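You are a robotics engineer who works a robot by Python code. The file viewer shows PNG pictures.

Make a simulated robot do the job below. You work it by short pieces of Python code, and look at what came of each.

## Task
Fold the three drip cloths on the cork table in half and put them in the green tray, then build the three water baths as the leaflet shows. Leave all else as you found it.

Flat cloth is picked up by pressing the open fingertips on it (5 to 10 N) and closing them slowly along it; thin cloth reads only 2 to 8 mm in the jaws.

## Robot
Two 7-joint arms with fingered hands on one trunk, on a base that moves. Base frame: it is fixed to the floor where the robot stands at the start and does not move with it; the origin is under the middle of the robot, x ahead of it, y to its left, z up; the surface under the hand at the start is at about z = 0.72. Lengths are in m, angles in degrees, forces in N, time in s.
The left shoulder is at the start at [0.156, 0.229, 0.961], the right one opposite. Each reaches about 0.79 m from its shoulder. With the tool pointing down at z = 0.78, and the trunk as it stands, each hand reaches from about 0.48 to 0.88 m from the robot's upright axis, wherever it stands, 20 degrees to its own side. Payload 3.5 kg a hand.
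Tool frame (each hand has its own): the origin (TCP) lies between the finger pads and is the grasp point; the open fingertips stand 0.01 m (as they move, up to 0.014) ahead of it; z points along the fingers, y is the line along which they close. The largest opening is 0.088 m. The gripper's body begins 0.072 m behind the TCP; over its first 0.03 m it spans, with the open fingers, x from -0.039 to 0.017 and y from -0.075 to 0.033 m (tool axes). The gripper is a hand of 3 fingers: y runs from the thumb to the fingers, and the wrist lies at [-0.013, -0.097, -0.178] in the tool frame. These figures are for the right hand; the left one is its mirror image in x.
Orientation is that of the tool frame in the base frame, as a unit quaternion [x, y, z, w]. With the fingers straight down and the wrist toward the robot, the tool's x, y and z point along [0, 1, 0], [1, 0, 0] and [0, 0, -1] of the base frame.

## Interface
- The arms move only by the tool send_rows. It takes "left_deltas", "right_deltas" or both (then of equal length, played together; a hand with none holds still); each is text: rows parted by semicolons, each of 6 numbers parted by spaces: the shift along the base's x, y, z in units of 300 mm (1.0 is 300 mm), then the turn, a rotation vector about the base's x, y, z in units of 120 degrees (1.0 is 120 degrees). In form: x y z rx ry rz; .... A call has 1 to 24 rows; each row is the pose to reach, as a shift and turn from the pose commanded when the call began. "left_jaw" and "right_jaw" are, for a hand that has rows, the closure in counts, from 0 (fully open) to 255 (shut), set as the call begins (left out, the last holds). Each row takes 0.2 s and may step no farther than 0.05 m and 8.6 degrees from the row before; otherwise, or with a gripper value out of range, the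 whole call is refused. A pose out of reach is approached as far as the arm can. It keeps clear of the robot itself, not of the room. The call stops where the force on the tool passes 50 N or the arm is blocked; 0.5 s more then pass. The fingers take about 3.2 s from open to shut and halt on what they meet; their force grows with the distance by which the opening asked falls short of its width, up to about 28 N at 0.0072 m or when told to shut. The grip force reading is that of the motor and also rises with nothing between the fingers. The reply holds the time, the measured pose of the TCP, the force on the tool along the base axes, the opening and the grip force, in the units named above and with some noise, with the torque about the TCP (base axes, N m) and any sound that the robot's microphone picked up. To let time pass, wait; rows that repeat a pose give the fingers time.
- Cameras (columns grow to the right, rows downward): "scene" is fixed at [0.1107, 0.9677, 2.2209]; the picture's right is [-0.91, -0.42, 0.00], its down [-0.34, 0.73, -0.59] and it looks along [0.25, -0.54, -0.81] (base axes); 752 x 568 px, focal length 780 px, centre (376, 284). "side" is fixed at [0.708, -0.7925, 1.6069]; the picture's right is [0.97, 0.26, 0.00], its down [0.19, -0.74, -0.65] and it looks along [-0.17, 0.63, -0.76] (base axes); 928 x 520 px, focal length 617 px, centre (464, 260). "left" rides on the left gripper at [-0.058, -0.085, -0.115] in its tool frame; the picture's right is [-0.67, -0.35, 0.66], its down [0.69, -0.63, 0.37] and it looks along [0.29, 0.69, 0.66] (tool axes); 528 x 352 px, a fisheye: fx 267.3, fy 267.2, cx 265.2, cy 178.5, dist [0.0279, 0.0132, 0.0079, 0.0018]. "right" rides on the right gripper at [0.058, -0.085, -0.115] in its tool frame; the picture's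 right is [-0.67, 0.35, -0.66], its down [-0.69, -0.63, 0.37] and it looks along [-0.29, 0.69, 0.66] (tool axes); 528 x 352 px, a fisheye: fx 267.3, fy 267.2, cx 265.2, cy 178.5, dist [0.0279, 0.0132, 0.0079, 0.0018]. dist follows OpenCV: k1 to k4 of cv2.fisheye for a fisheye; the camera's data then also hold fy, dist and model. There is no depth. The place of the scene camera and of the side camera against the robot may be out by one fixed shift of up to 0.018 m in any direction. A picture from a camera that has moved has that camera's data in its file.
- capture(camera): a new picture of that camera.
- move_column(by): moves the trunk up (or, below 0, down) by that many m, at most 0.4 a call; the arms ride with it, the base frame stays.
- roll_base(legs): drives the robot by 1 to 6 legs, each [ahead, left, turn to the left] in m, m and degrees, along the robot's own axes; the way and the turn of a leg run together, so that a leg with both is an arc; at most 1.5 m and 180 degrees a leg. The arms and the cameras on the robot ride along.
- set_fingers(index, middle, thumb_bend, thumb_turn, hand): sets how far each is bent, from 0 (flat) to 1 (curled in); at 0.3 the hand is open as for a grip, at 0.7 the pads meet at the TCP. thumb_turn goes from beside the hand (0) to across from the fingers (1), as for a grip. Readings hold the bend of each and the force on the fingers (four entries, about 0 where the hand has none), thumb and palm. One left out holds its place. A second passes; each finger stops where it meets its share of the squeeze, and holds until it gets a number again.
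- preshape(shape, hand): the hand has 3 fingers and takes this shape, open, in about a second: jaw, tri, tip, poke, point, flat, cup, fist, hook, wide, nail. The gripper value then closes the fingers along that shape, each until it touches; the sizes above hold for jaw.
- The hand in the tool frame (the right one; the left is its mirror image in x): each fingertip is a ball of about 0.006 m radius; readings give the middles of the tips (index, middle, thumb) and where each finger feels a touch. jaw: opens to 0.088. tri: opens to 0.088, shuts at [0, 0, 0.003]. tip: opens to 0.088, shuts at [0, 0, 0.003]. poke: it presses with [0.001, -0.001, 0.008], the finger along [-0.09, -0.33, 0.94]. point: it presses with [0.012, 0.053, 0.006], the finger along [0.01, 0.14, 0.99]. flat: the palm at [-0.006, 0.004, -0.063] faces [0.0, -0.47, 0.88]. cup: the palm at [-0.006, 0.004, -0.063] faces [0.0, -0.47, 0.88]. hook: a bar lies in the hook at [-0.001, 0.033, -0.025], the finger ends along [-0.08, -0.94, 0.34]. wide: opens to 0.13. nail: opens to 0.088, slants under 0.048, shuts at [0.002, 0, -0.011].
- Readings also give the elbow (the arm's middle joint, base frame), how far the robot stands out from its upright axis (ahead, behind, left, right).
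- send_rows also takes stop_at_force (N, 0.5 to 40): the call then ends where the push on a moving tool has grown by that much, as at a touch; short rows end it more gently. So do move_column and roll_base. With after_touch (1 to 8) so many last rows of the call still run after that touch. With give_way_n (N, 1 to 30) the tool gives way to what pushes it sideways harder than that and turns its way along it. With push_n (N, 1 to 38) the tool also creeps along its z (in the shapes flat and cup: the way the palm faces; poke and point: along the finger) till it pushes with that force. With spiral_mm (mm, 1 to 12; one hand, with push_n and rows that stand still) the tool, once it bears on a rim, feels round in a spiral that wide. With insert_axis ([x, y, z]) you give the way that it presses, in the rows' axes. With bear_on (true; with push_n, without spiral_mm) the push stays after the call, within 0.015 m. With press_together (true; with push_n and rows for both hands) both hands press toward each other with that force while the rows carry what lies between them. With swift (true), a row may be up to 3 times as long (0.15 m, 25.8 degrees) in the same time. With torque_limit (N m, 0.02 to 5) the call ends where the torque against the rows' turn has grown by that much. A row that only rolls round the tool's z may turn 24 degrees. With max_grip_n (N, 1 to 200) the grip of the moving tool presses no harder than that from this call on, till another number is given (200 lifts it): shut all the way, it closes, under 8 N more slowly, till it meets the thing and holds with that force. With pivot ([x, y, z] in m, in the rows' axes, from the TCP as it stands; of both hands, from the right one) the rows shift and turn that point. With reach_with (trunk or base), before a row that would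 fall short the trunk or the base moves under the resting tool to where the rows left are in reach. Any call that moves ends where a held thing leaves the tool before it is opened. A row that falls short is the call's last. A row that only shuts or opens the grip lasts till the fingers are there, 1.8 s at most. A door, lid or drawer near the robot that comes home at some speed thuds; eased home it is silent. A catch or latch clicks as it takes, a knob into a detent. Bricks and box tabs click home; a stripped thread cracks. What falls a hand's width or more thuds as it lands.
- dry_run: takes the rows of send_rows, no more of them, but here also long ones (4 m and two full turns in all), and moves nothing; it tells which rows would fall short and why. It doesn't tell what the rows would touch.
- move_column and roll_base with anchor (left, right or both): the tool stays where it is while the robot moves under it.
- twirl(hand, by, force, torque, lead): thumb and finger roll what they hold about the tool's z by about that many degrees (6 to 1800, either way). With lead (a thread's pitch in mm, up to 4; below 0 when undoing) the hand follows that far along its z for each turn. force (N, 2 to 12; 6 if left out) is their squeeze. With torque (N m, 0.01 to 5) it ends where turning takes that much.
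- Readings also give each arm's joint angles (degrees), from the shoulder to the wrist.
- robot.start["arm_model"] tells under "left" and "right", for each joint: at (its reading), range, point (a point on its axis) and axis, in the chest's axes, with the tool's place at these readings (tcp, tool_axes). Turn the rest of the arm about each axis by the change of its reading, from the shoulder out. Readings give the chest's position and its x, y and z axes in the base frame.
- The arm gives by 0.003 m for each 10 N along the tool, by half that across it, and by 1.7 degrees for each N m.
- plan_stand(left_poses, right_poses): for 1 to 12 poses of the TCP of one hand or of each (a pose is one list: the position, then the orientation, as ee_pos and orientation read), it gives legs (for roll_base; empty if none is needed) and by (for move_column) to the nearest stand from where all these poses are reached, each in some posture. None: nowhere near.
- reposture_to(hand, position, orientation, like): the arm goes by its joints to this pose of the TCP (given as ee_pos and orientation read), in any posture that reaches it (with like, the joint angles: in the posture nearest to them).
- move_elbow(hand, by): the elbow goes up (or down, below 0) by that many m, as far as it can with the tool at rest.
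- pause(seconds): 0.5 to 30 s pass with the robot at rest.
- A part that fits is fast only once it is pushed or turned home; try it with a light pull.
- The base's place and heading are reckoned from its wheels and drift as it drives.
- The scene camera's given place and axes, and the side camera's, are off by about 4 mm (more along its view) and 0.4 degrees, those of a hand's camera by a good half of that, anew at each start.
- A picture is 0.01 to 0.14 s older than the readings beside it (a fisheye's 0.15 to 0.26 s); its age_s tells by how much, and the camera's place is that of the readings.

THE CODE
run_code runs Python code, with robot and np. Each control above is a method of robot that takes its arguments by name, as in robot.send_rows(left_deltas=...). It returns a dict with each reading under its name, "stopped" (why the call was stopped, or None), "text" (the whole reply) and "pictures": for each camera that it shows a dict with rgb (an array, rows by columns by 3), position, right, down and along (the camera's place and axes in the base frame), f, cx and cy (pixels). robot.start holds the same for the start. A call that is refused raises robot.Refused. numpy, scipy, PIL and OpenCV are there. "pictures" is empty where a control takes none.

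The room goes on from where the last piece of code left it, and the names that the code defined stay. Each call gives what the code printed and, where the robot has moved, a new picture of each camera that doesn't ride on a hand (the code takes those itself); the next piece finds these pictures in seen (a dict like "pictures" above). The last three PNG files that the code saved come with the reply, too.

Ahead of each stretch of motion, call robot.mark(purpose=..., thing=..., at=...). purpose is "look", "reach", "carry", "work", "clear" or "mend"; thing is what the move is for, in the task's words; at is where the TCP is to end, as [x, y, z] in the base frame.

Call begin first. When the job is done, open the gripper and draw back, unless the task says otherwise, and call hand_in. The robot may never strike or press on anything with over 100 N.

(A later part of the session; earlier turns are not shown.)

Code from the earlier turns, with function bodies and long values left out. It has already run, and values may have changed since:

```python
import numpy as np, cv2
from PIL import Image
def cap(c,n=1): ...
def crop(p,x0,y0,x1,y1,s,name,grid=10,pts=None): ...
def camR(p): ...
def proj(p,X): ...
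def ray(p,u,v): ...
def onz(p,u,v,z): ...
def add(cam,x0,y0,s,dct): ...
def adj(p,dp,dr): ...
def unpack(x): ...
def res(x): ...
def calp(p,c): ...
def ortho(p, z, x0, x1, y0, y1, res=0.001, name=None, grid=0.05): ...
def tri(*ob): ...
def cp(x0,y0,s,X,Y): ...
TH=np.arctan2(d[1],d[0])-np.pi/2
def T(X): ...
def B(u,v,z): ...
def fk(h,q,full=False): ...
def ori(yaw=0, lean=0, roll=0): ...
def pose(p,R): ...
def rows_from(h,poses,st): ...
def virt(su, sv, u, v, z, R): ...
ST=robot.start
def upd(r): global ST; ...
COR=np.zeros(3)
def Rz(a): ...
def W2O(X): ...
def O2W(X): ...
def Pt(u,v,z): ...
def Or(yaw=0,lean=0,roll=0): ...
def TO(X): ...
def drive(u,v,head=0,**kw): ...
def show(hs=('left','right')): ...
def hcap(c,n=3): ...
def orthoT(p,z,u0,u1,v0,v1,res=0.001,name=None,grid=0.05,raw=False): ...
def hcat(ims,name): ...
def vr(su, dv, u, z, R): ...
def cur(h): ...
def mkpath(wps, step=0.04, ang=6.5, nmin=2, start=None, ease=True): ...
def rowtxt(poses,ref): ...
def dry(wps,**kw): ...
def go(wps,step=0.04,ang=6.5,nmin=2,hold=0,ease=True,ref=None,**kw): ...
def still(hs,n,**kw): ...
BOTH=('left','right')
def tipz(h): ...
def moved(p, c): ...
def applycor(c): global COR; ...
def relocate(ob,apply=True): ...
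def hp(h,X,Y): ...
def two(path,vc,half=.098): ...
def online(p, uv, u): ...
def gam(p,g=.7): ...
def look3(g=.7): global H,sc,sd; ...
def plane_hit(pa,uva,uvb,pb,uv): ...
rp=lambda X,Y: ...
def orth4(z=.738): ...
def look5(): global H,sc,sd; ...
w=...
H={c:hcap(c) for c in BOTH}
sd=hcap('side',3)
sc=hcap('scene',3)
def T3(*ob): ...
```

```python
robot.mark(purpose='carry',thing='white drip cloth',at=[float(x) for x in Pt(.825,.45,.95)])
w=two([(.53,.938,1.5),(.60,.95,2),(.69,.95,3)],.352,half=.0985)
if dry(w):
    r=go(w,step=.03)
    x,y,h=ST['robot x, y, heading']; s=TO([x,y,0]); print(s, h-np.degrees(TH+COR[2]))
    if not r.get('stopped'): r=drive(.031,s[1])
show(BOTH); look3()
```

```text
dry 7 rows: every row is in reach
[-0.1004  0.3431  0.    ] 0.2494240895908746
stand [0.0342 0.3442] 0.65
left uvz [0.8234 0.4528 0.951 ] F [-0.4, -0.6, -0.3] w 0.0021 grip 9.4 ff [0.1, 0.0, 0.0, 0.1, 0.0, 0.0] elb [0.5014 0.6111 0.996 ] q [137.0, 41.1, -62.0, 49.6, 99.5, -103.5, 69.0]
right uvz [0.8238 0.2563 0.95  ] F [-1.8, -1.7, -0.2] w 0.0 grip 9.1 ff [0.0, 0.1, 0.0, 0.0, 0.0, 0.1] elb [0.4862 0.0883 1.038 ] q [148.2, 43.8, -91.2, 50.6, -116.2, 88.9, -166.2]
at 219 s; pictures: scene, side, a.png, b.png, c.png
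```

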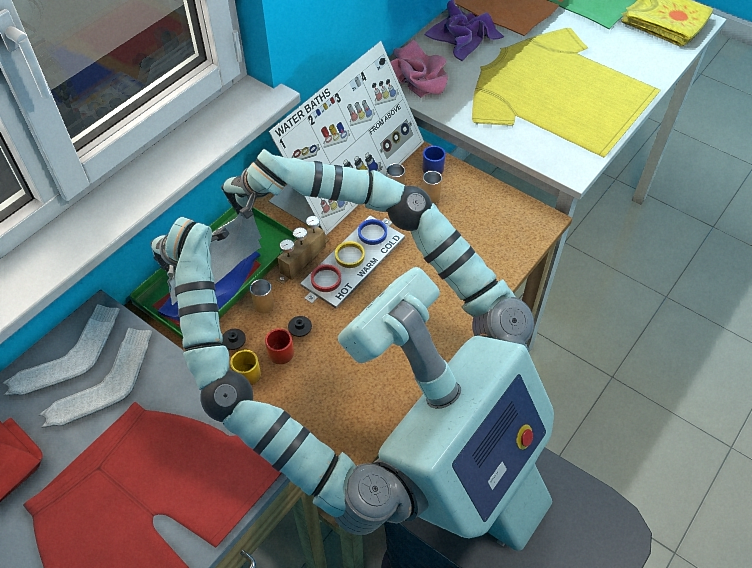

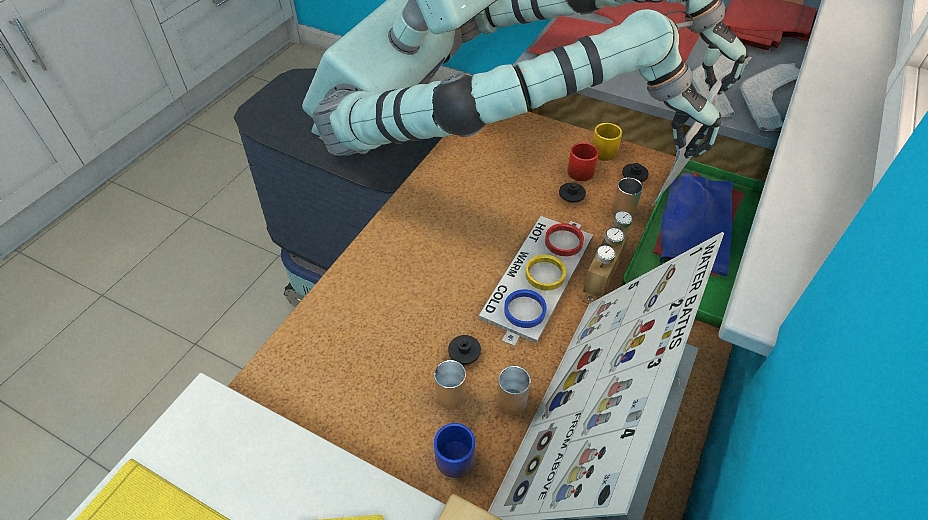

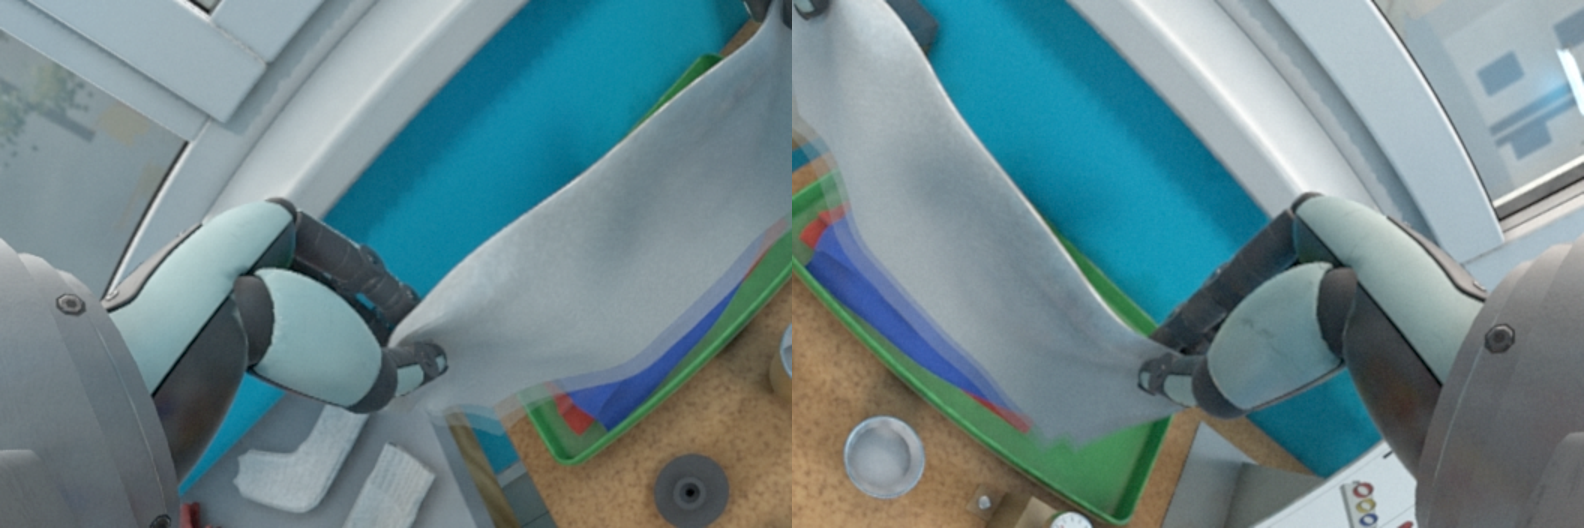

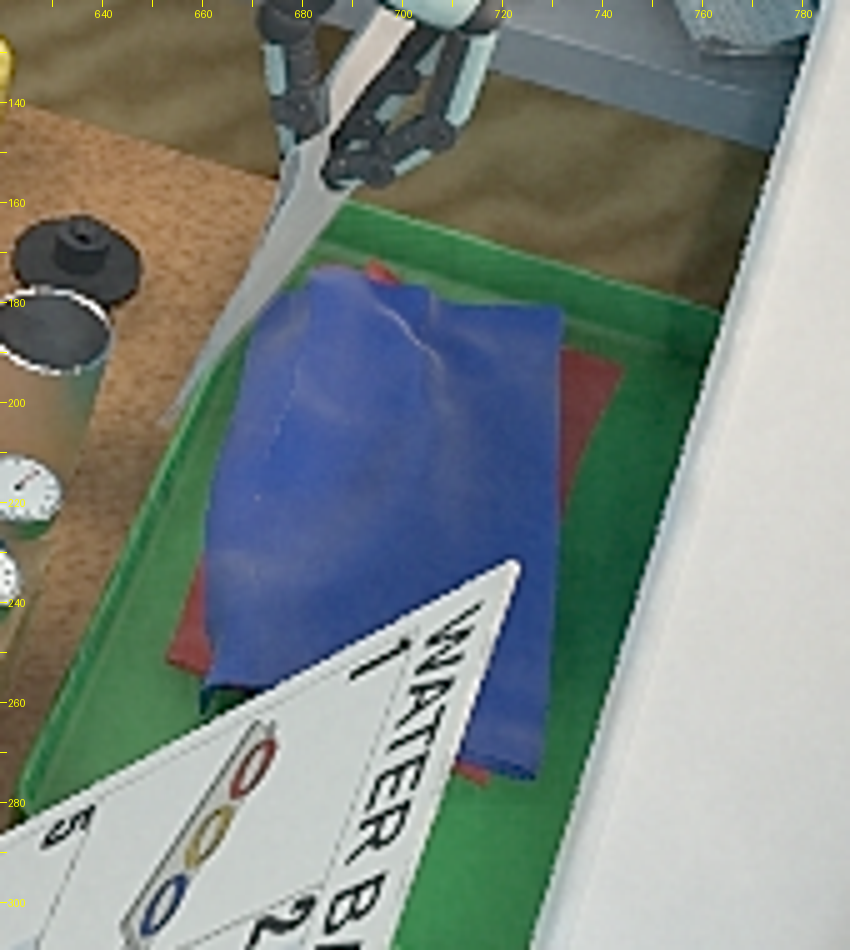

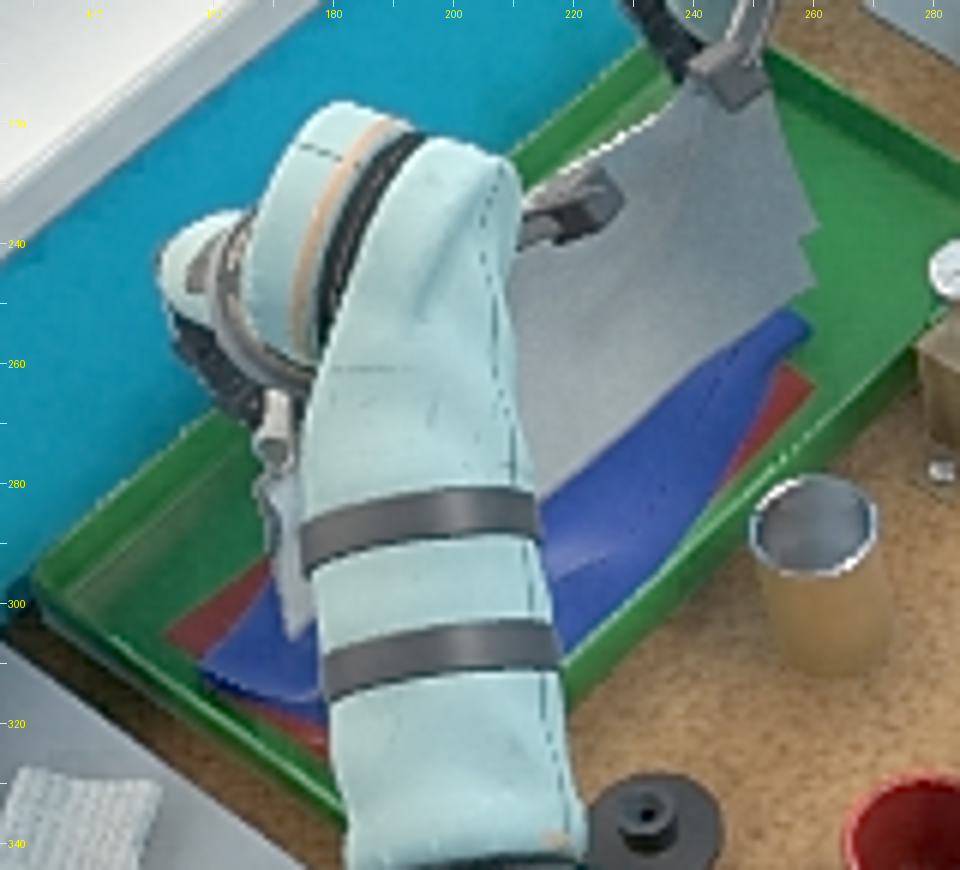

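```python
import time; time.sleep(1.5)
ob=[(H['left'],'lB',hp('left',690,491)),(H['right'],'cL',hp('right',885,457))]
relocate(ob)
show(BOTH); look3()
```

```text
shift [-0.001  -0.0013] deg 0.26 res [ 0.5 -0.5 -0.5 -0.3]
left uvz [0.8213 0.4523 0.951 ] F [-0.4, -0.6, -0.3] w 0.0021 grip 9.4 ff [0.1, 0.0, 0.0, 0.1, 0.0, 0.0] elb [0.4986 0.6092 0.996 ] q [137.0, 41.1, -62.0, 49.6, 99.5, -103.5, 69.0]
right uvz [0.8226 0.2559 0.95  ] F [-1.8, -1.7, -0.2] w 0.0 grip 9.1 ff [0.0, 0.1, 0.0, 0.0, 0.0, 0.1] elb [0.4857 0.0863 1.038 ] q [148.2, 43.8, -91.2, 50.6, -116.2, 88.9, -166.2]
at 220 s; pictures: a.png, b.png, c.png
```

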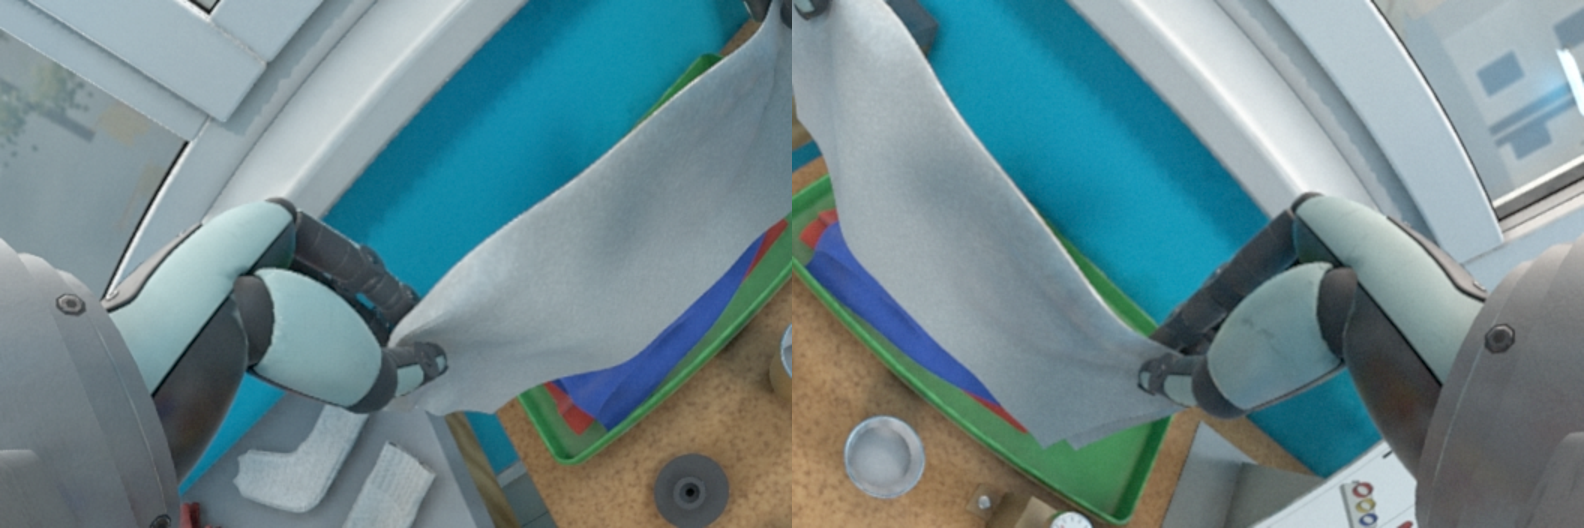

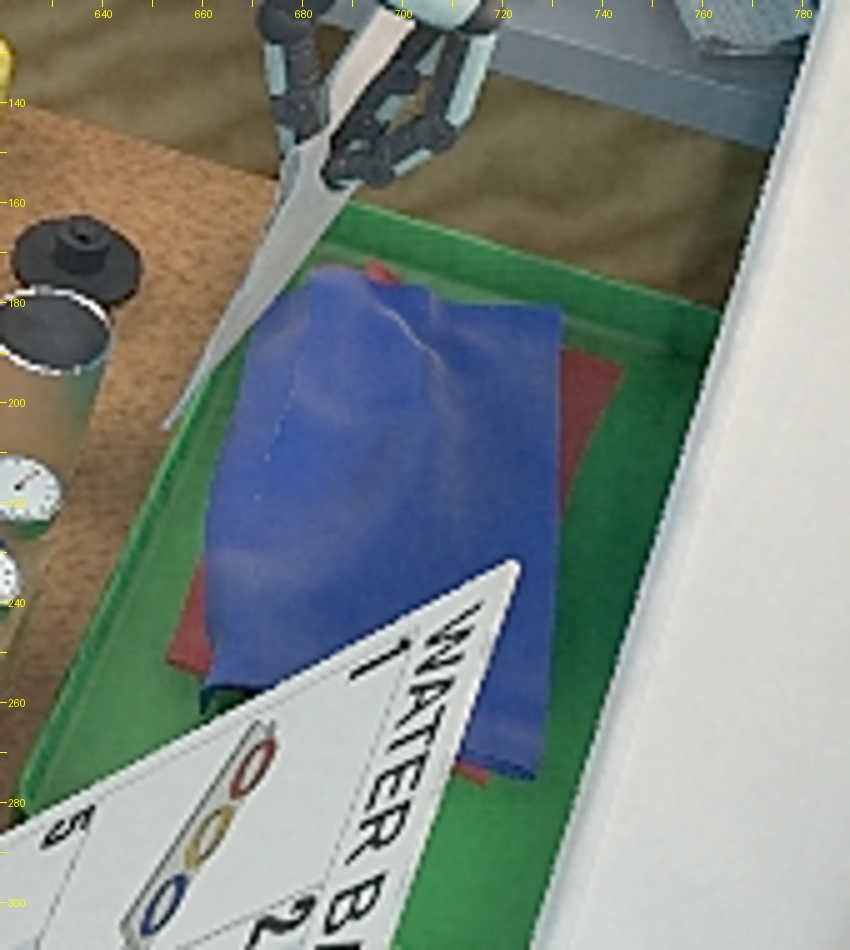

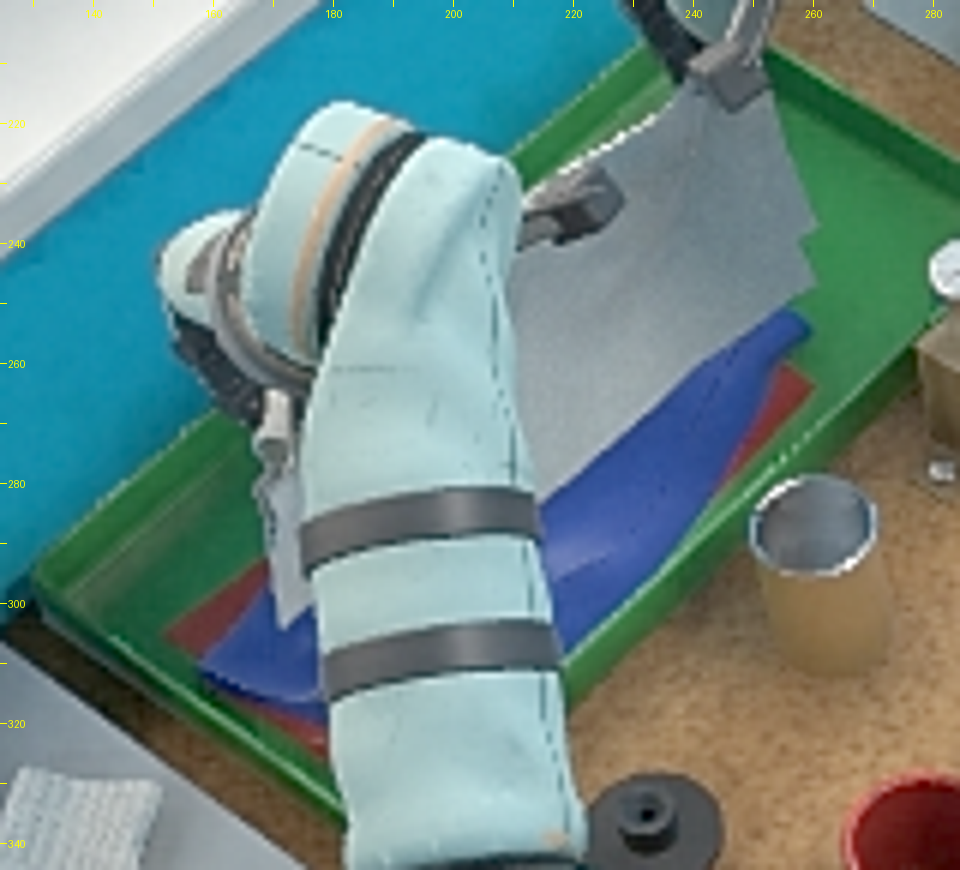

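```python
S=lambda X,Y:(sc,*cp(125,200,6,X,Y)); D=lambda X,Y:(sd,*cp(620,120,5,X,Y))
L=lambda X,Y:(H['left'],*hp('left',X,Y)); R_=lambda X,Y:(H['right'],*hp('right',X,Y))
a=T3(R_(1044,447),S(815,287)); b=T3(R_(1078,447),S(817,230),D(163,428))
c=T3(L(492,414),R_(818,157),S(283,628)); c=T3(L(492,414),S(283,628)); c=T3(L(492,414),R_(818,157))
d=T3(L(638,355),R_(847,243))
crop(gam(H['right'],.8),0,40,120,200,6,'a.png')
```

```text
[0.7981 0.2349 0.8165] [np.float64(0.1), np.float64(0.1)]
[0.8004 0.2241 0.8385] [np.float64(3.8), np.float64(2.0), np.float64(5.5)]
[0.8332 0.4764 0.825 ] [np.float64(12.9), np.float64(12.6), np.float64(4.8)]
[0.8239 0.4813 0.8466] [np.float64(0.0), np.float64(0.0)]
[0.8822 0.5389 0.704 ] [np.float64(3.4), np.float64(3.4)]
[0.7973 0.3936 0.85  ] [np.float64(1.7), np.float64(1.7)]
at 220 s; pictures: a.png
```

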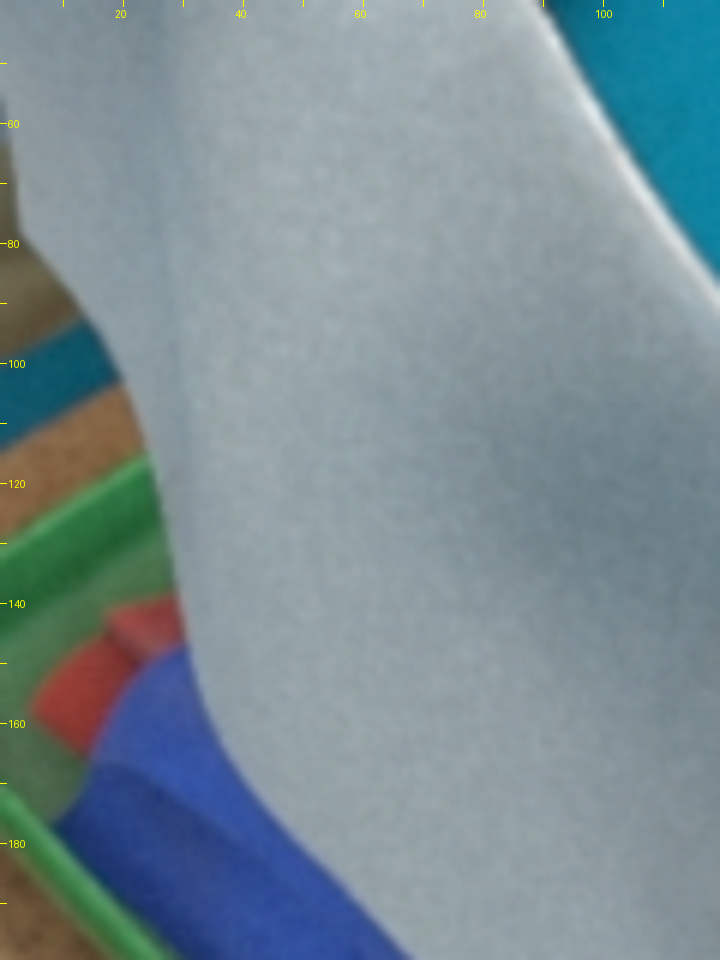

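```python
robot.mark(purpose='carry',thing='white drip cloth',at=[float(x) for x in Pt(.924,.434,.768)])
pl=[(.826,.44,.89,3),(.826,.434,.848,3),(.838,.434,.838,4),(.872,.434,.824,8),(.902,.434,.799,12),(.924,.434,.768,16)]
pr=[(.836,.244,.905,3),(.838,.239,.868,3),(.850,.239,.856,4),(.882,.239,.835,8),(.912,.239,.803,13),(.934,.239,.765,17)]
mk=lambda p:[(Pt(u,v,z),Or(0,l)) for u,v,z,l in p]
w={'left':mk(pl),'right':mk(pr)}
if dry(w,step=.012):
    w1={h:w[h][:4] for h in w}
    r=go(w1,step=.012)
show(BOTH); look3()
```

```text
dry 22 rows: every row is in reach
left uvz [0.8723 0.4343 0.8235] F [-1.0, 0.2, 0.3] w 0.0021 grip 9.2 ff [0.0, 0.0, 0.0, 0.0, 0.0, 0.0] elb [0.517  0.6088 0.924 ] q [123.7, 37.9, -63.9, 52.4, 81.4, -82.8, 66.7]
right uvz [0.8823 0.2382 0.8344] F [-1.7, 1.4, 1.6] w 0.0 grip 8.9 ff [0.1, 0.0, 0.0, 0.1, 0.0, 0.0] elb [0.5126 0.0744 0.972 ] q [134.5, 43.6, -90.0, 51.8, -120.9, 70.2, -154.5]
at 223 s; pictures: scene, side, a.png, b.png, c.png
```

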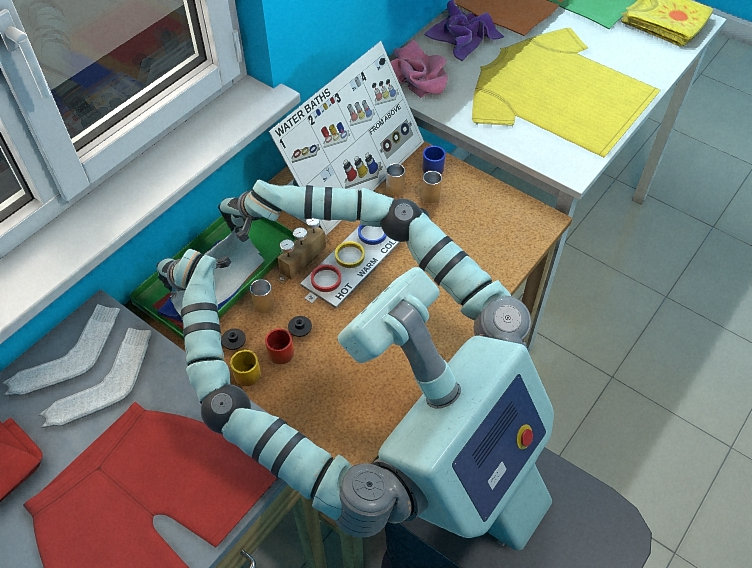

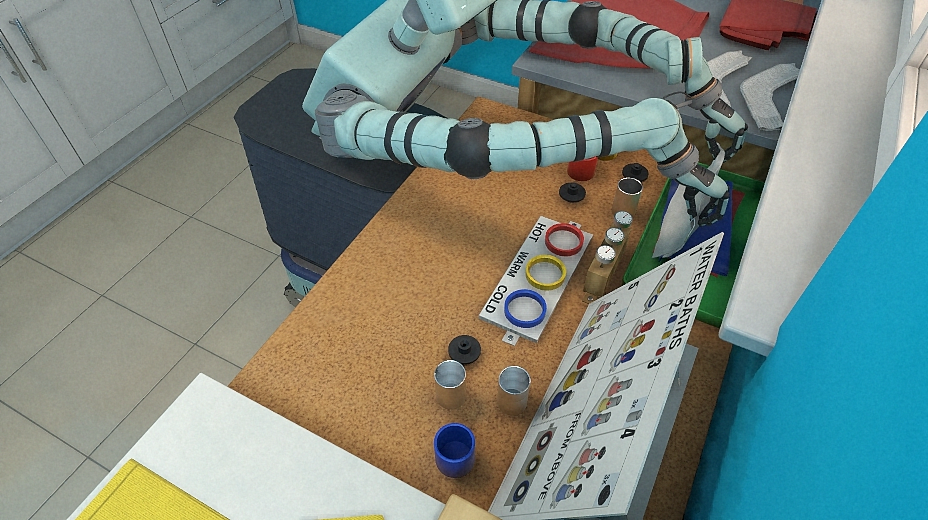

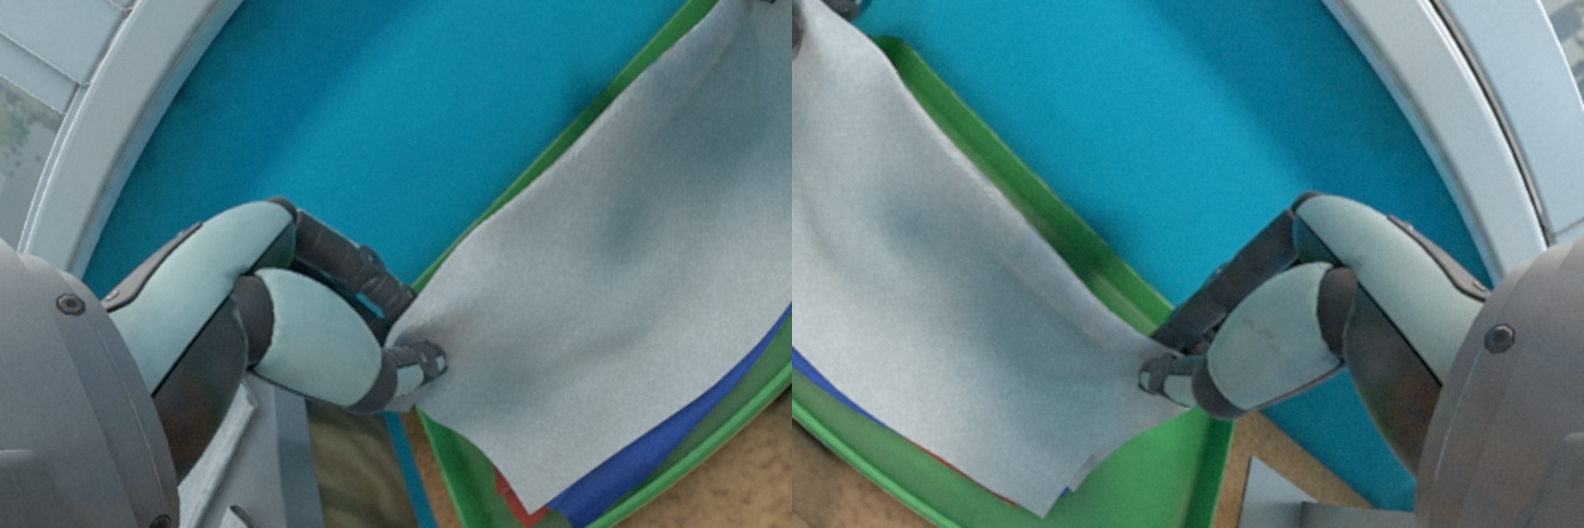

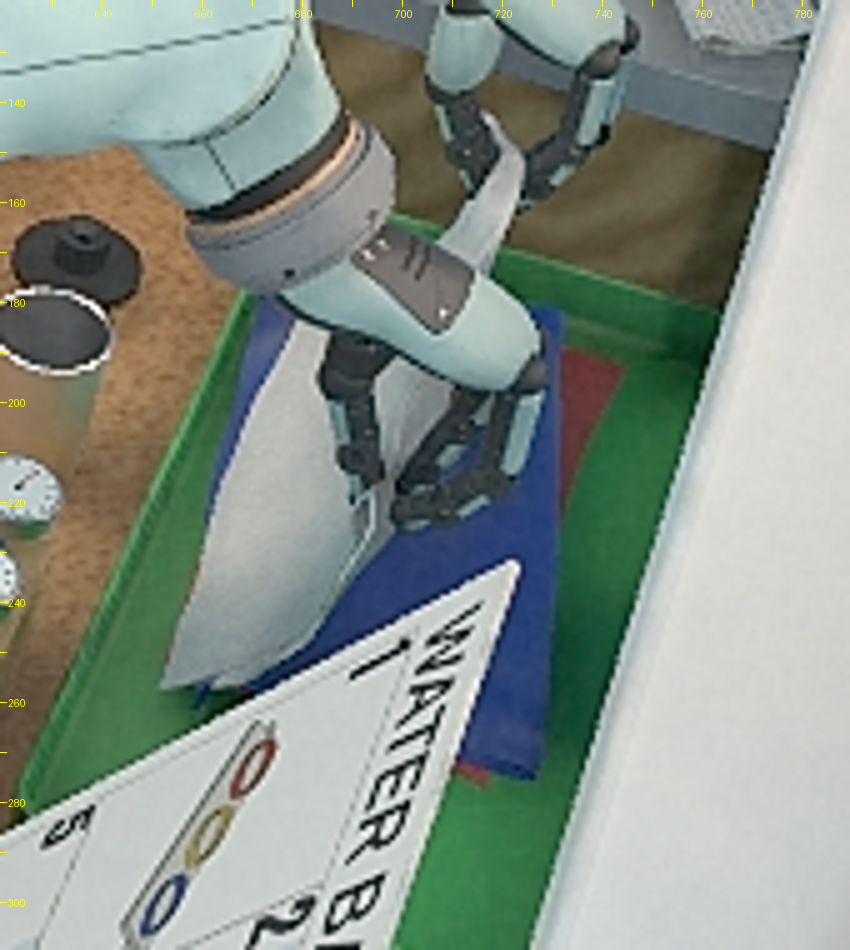

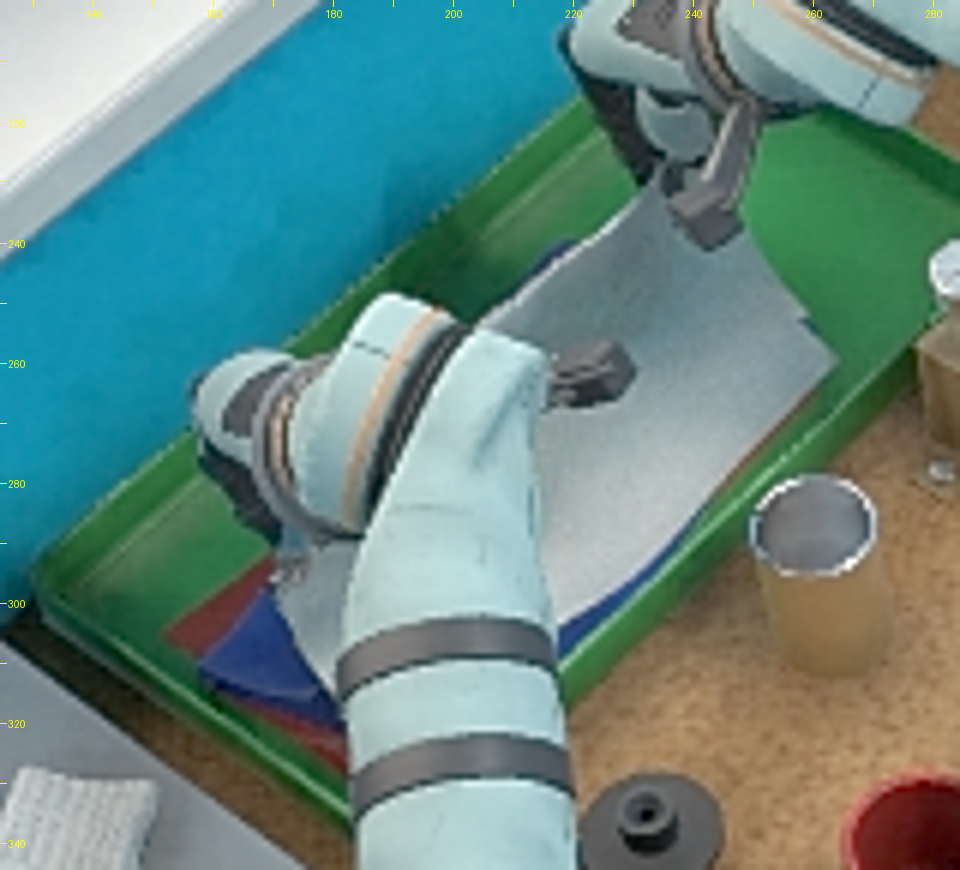

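```python
r=go({h:w[h][4:] for h in w},step=.012)
show(BOTH); look3(); 
hcat([orthoT(gam(p),.742,.77,1.01,.17,.52,.0005,grid=.02) for p in (sd,sc)],'c.png')
```

```text
left uvz [0.9239 0.4344 0.7677] F [0.9, -1.0, -0.1] w 0.0021 grip 8.7 ff [0.0, 0.0, 0.0, 0.0, 0.1, 0.0] elb [0.5218 0.5802 0.891 ] q [119.4, 31.1, -66.4, 39.5, 67.5, -62.2, 59.8]
right uvz [0.9342 0.2401 0.7645] F [-1.6, 0.6, 2.9] w 0.0 grip 8.9 ff [0.0, 0.0, 0.0, 0.0, 0.0, 0.1] elb [0.5265 0.0966 0.917 ] q [125.0, 37.2, -89.1, 42.4, -127.5, 51.8, -144.4]
at 226 s; pictures: scene, side, a.png, b.png, c.png
```

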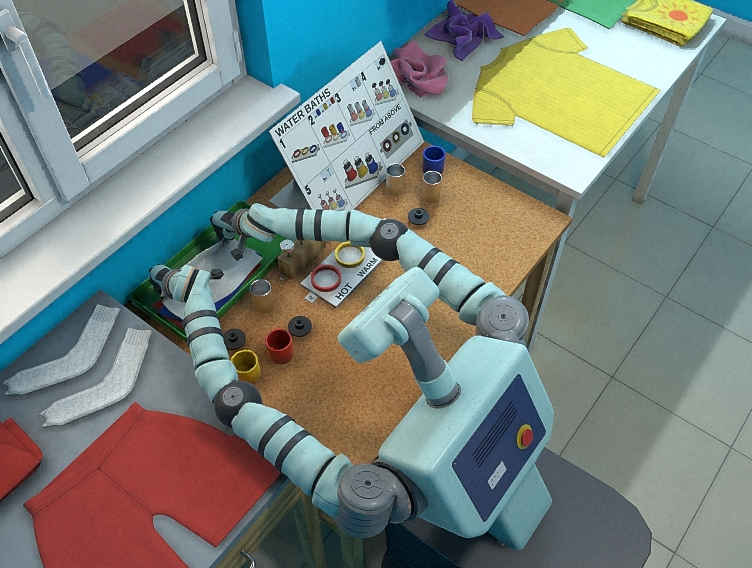

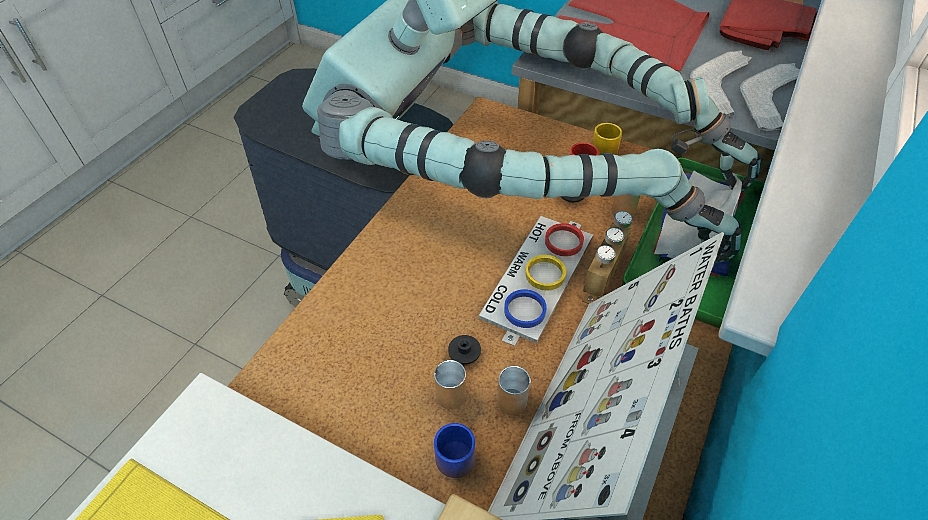

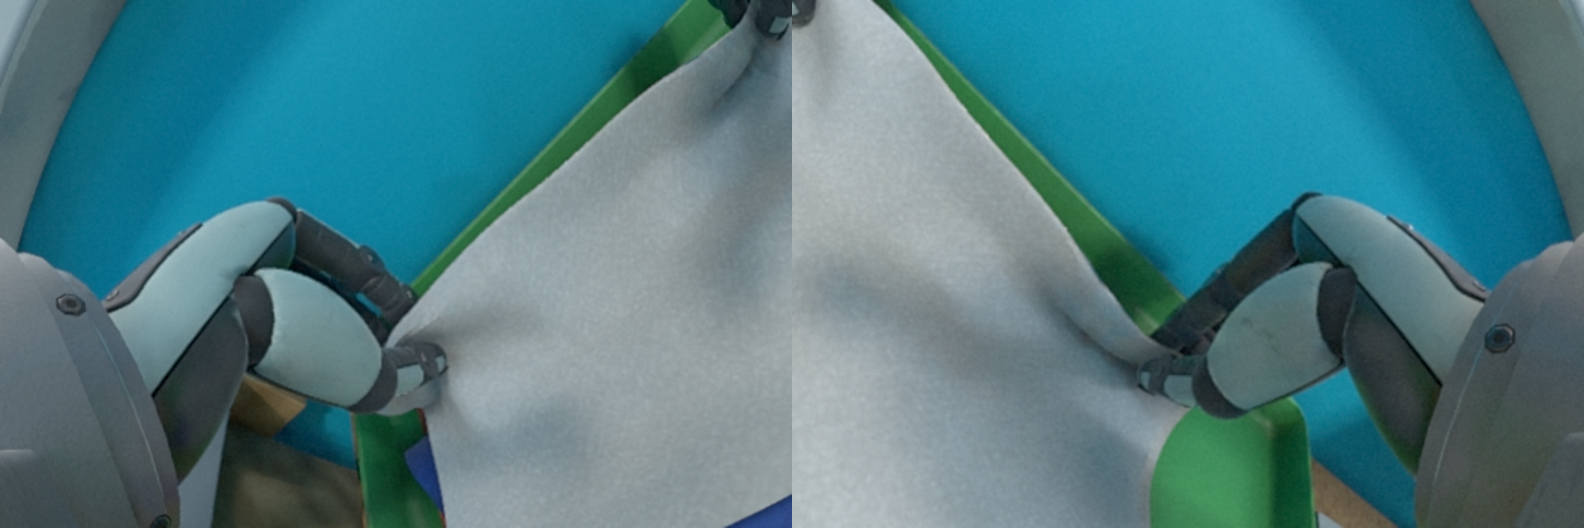

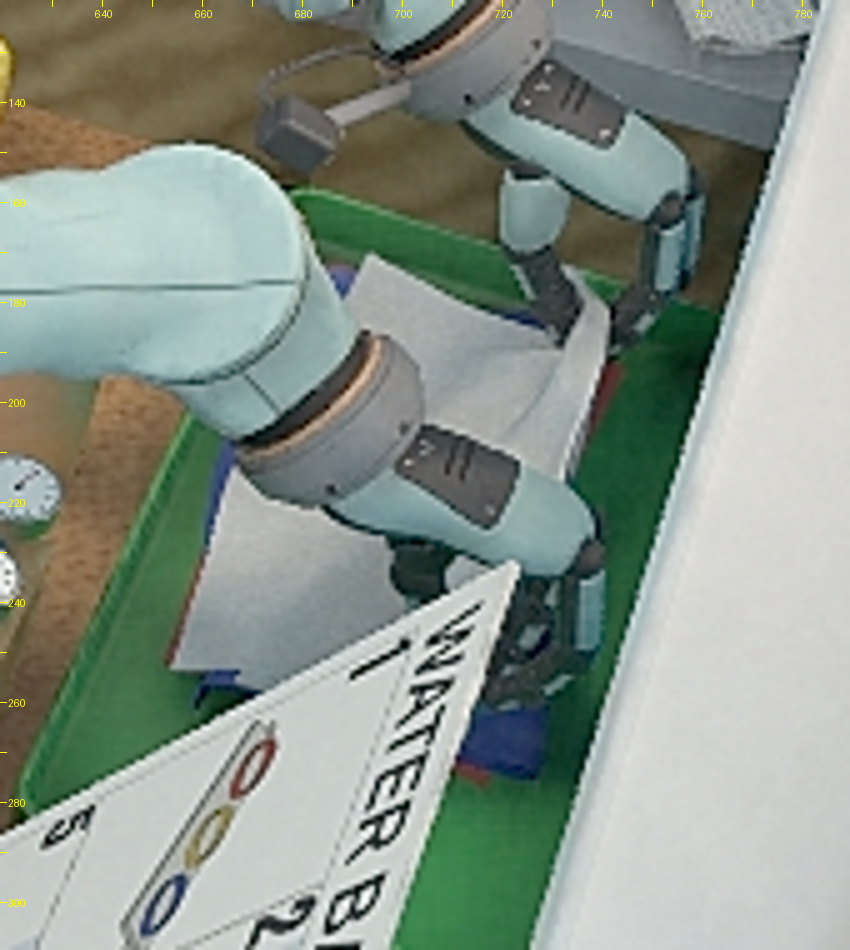

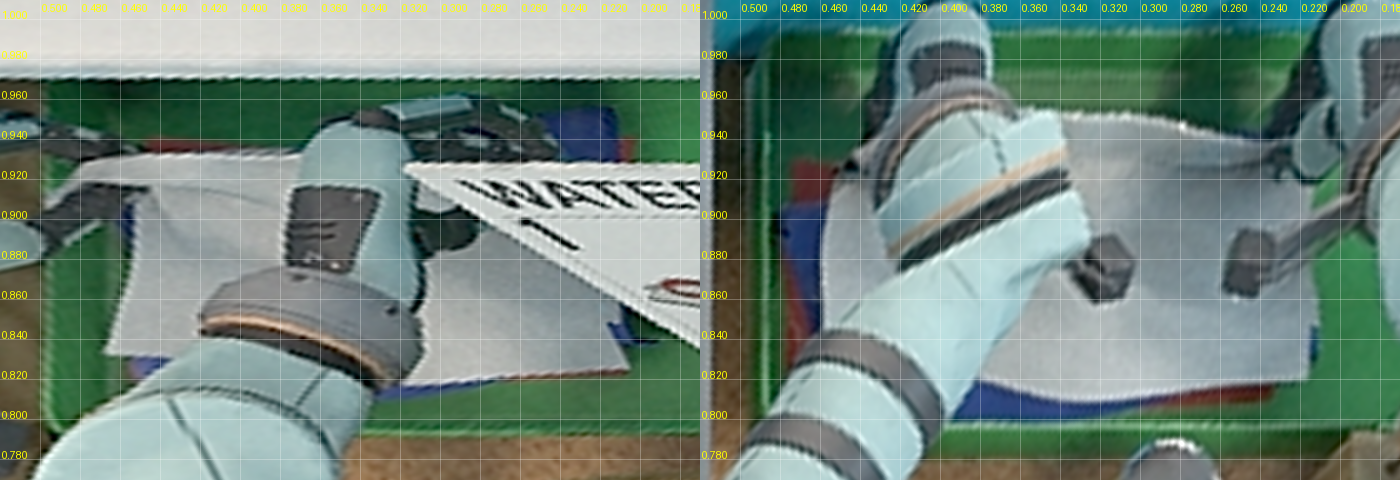

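```python
robot.mark(purpose='clear',thing='white drip cloth',at=[float(x) for x in Pt(.83,.434,.86)])
pl=[(.926,.434,.785,16),(.922,.434,.812,15)]; pr=[(.935,.24,.783,17),(.931,.24,.81,16)]
w={'left':mk(pl),'right':mk(pr)}
if dry(w,step=.012):
    r=still(BOTH,3,left_jaw=165,right_jaw=165)
    r=go(w,step=.012)
show(BOTH); look3()
```

```text
dry 5 rows: every row is in reach
left uvz [0.9219 0.4336 0.8112] F [0.5, -1.5, -1.2] w 0.0287 grip 0.0 ff [0.0, 0.1, 0.0, 0.0, 0.0, 0.0] elb [0.5198 0.5696 0.913 ] q [123.5, 30.2, -63.8, 36.2, 70.7, -67.0, 56.9]
right uvz [0.9315 0.2396 0.8096] F [-1.7, 0.7, -0.3] w 0.0318 grip 0.0 ff [0.1, 0.1, 0.0, 0.0, 0.0, 0.0] elb [0.523 0.104 0.94 ] q [129.5, 36.7, -88.8, 39.4, -123.7, 56.9, -151.5]
at 229 s; pictures: scene, side, a.png, b.png, c.png
```

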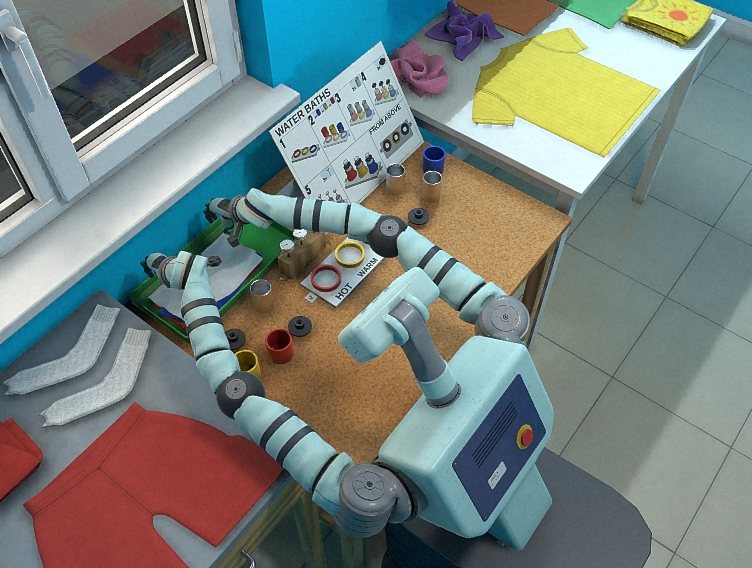

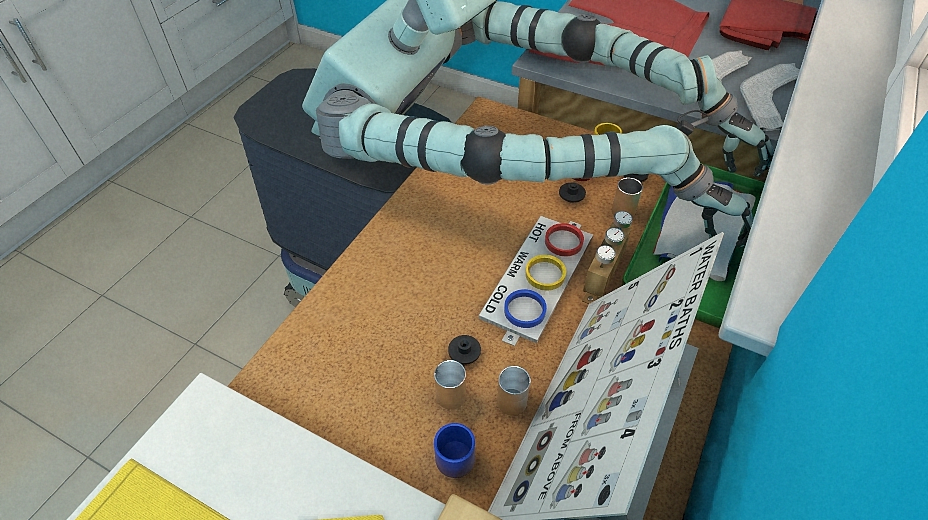

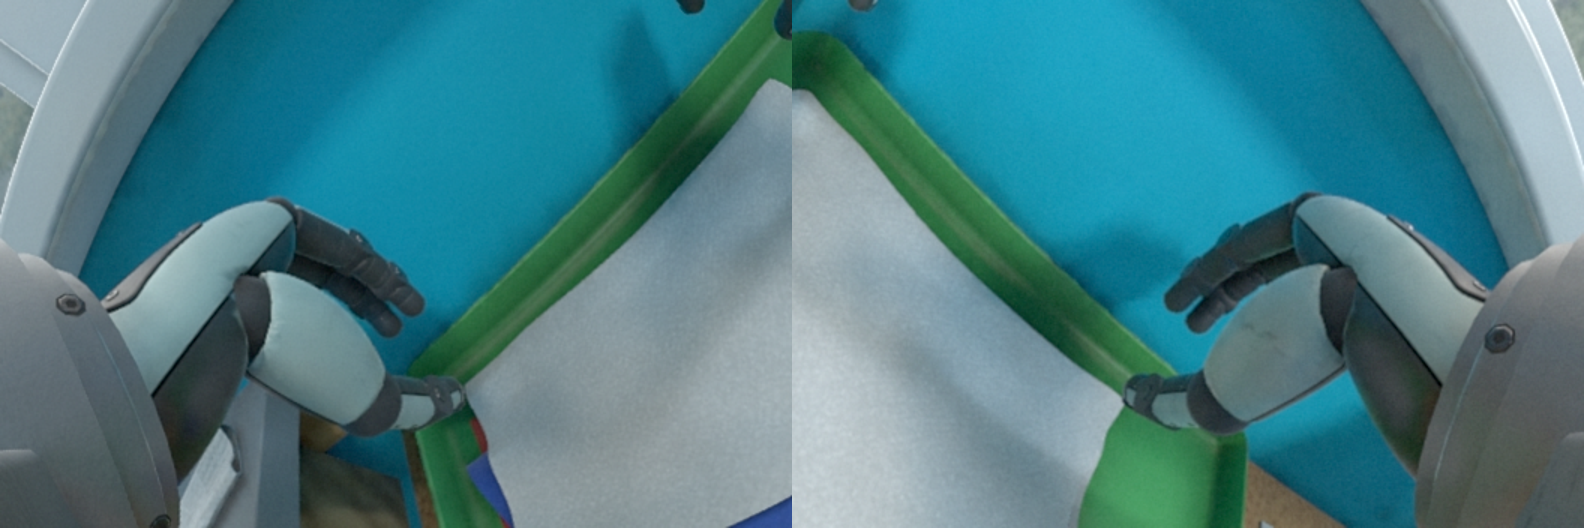

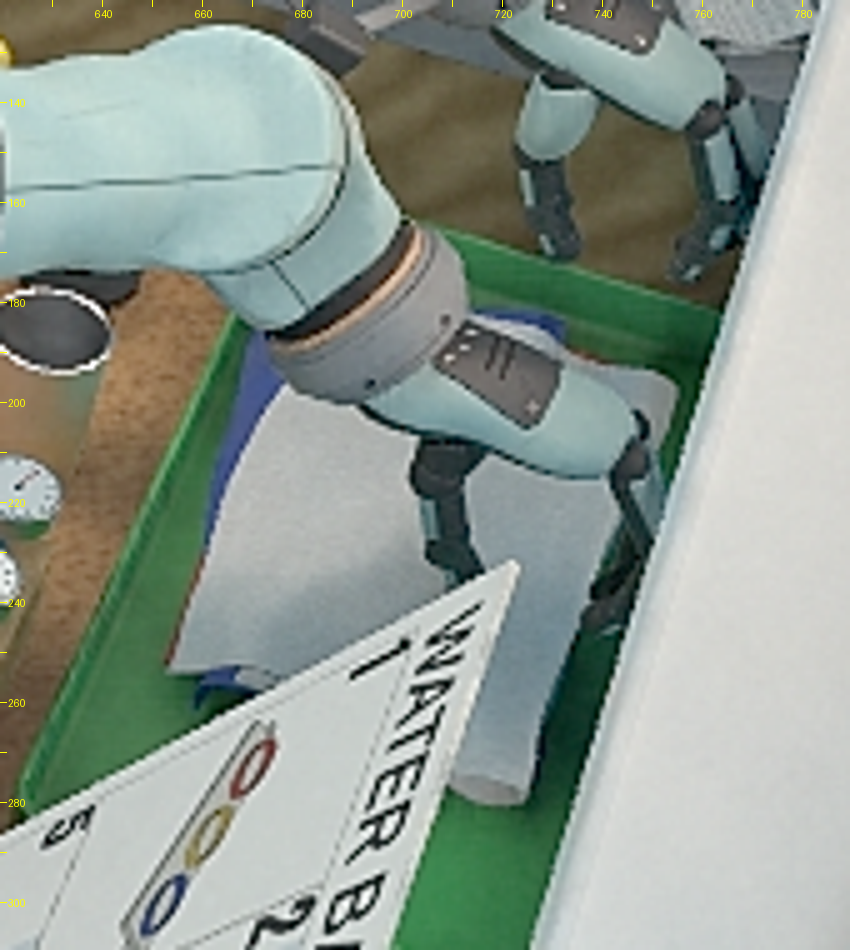

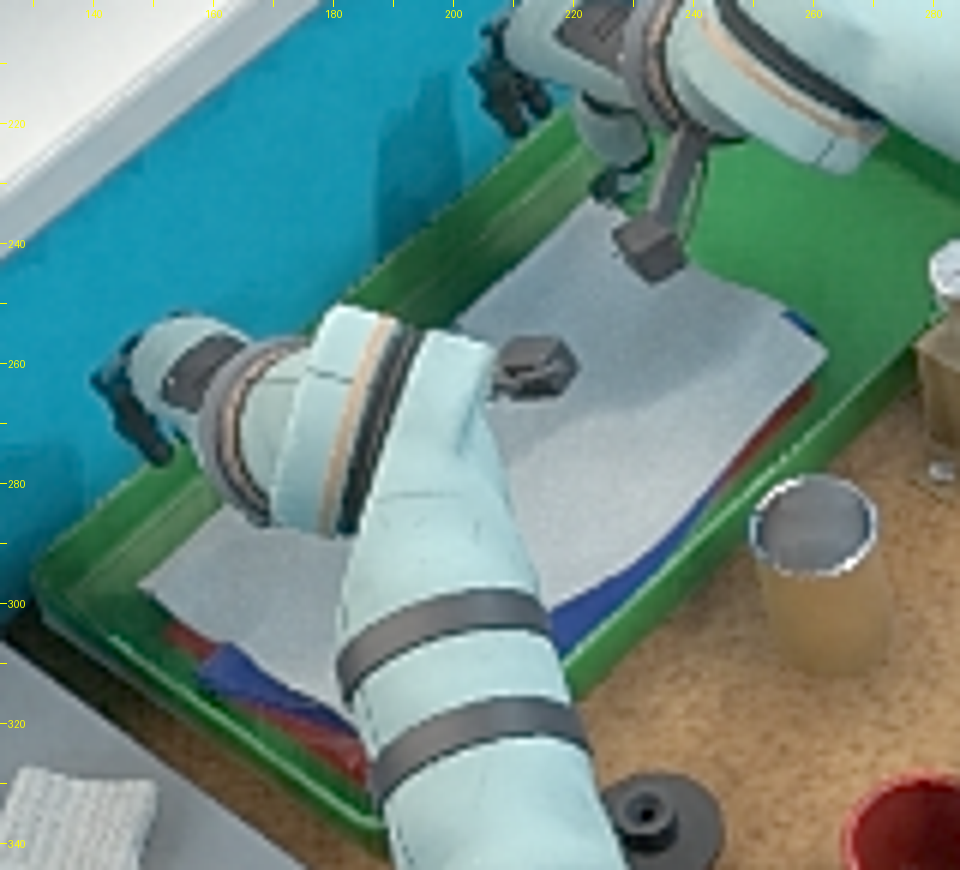

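```python
robot.mark(purpose='clear',thing='white drip cloth',at=[float(x) for x in Pt(.80,.43,.87)])
w={'left':mk([(.885,.433,.835,12),(.80,.43,.87,6)]),'right':mk([(.89,.24,.835,13),(.80,.245,.885,6)])}
if dry(w): r=go(w,left_jaw=0,right_jaw=0,max_grip_n=200)
show(BOTH); look3(); orth4(.742)
```

```text
dry 5 rows: every row is in reach
left uvz [0.7995 0.4309 0.8703] F [-0.8, -0.2, 0.6] w 0.0823 grip 0.1 ff [0.0, 0.0, 0.0, 0.0, 0.1, 0.0] elb [0.5038 0.6541 0.953 ] q [127.9, 47.9, -65.1, 74.2, 93.1, -98.3, 83.4]
right uvz [0.7997 0.2455 0.8859] F [-1.2, -2.3, -0.2] w 0.0819 grip 0.0 ff [0.1, 0.0, 0.0, 0.0, 0.0, 0.0] elb [0.4817 0.0253 1.021 ] q [144.5, 55.1, -92.8, 76.3, -122.4, 81.4, -146.4]
at 233 s; pictures: scene, side, a.png, b.png, c.png
```

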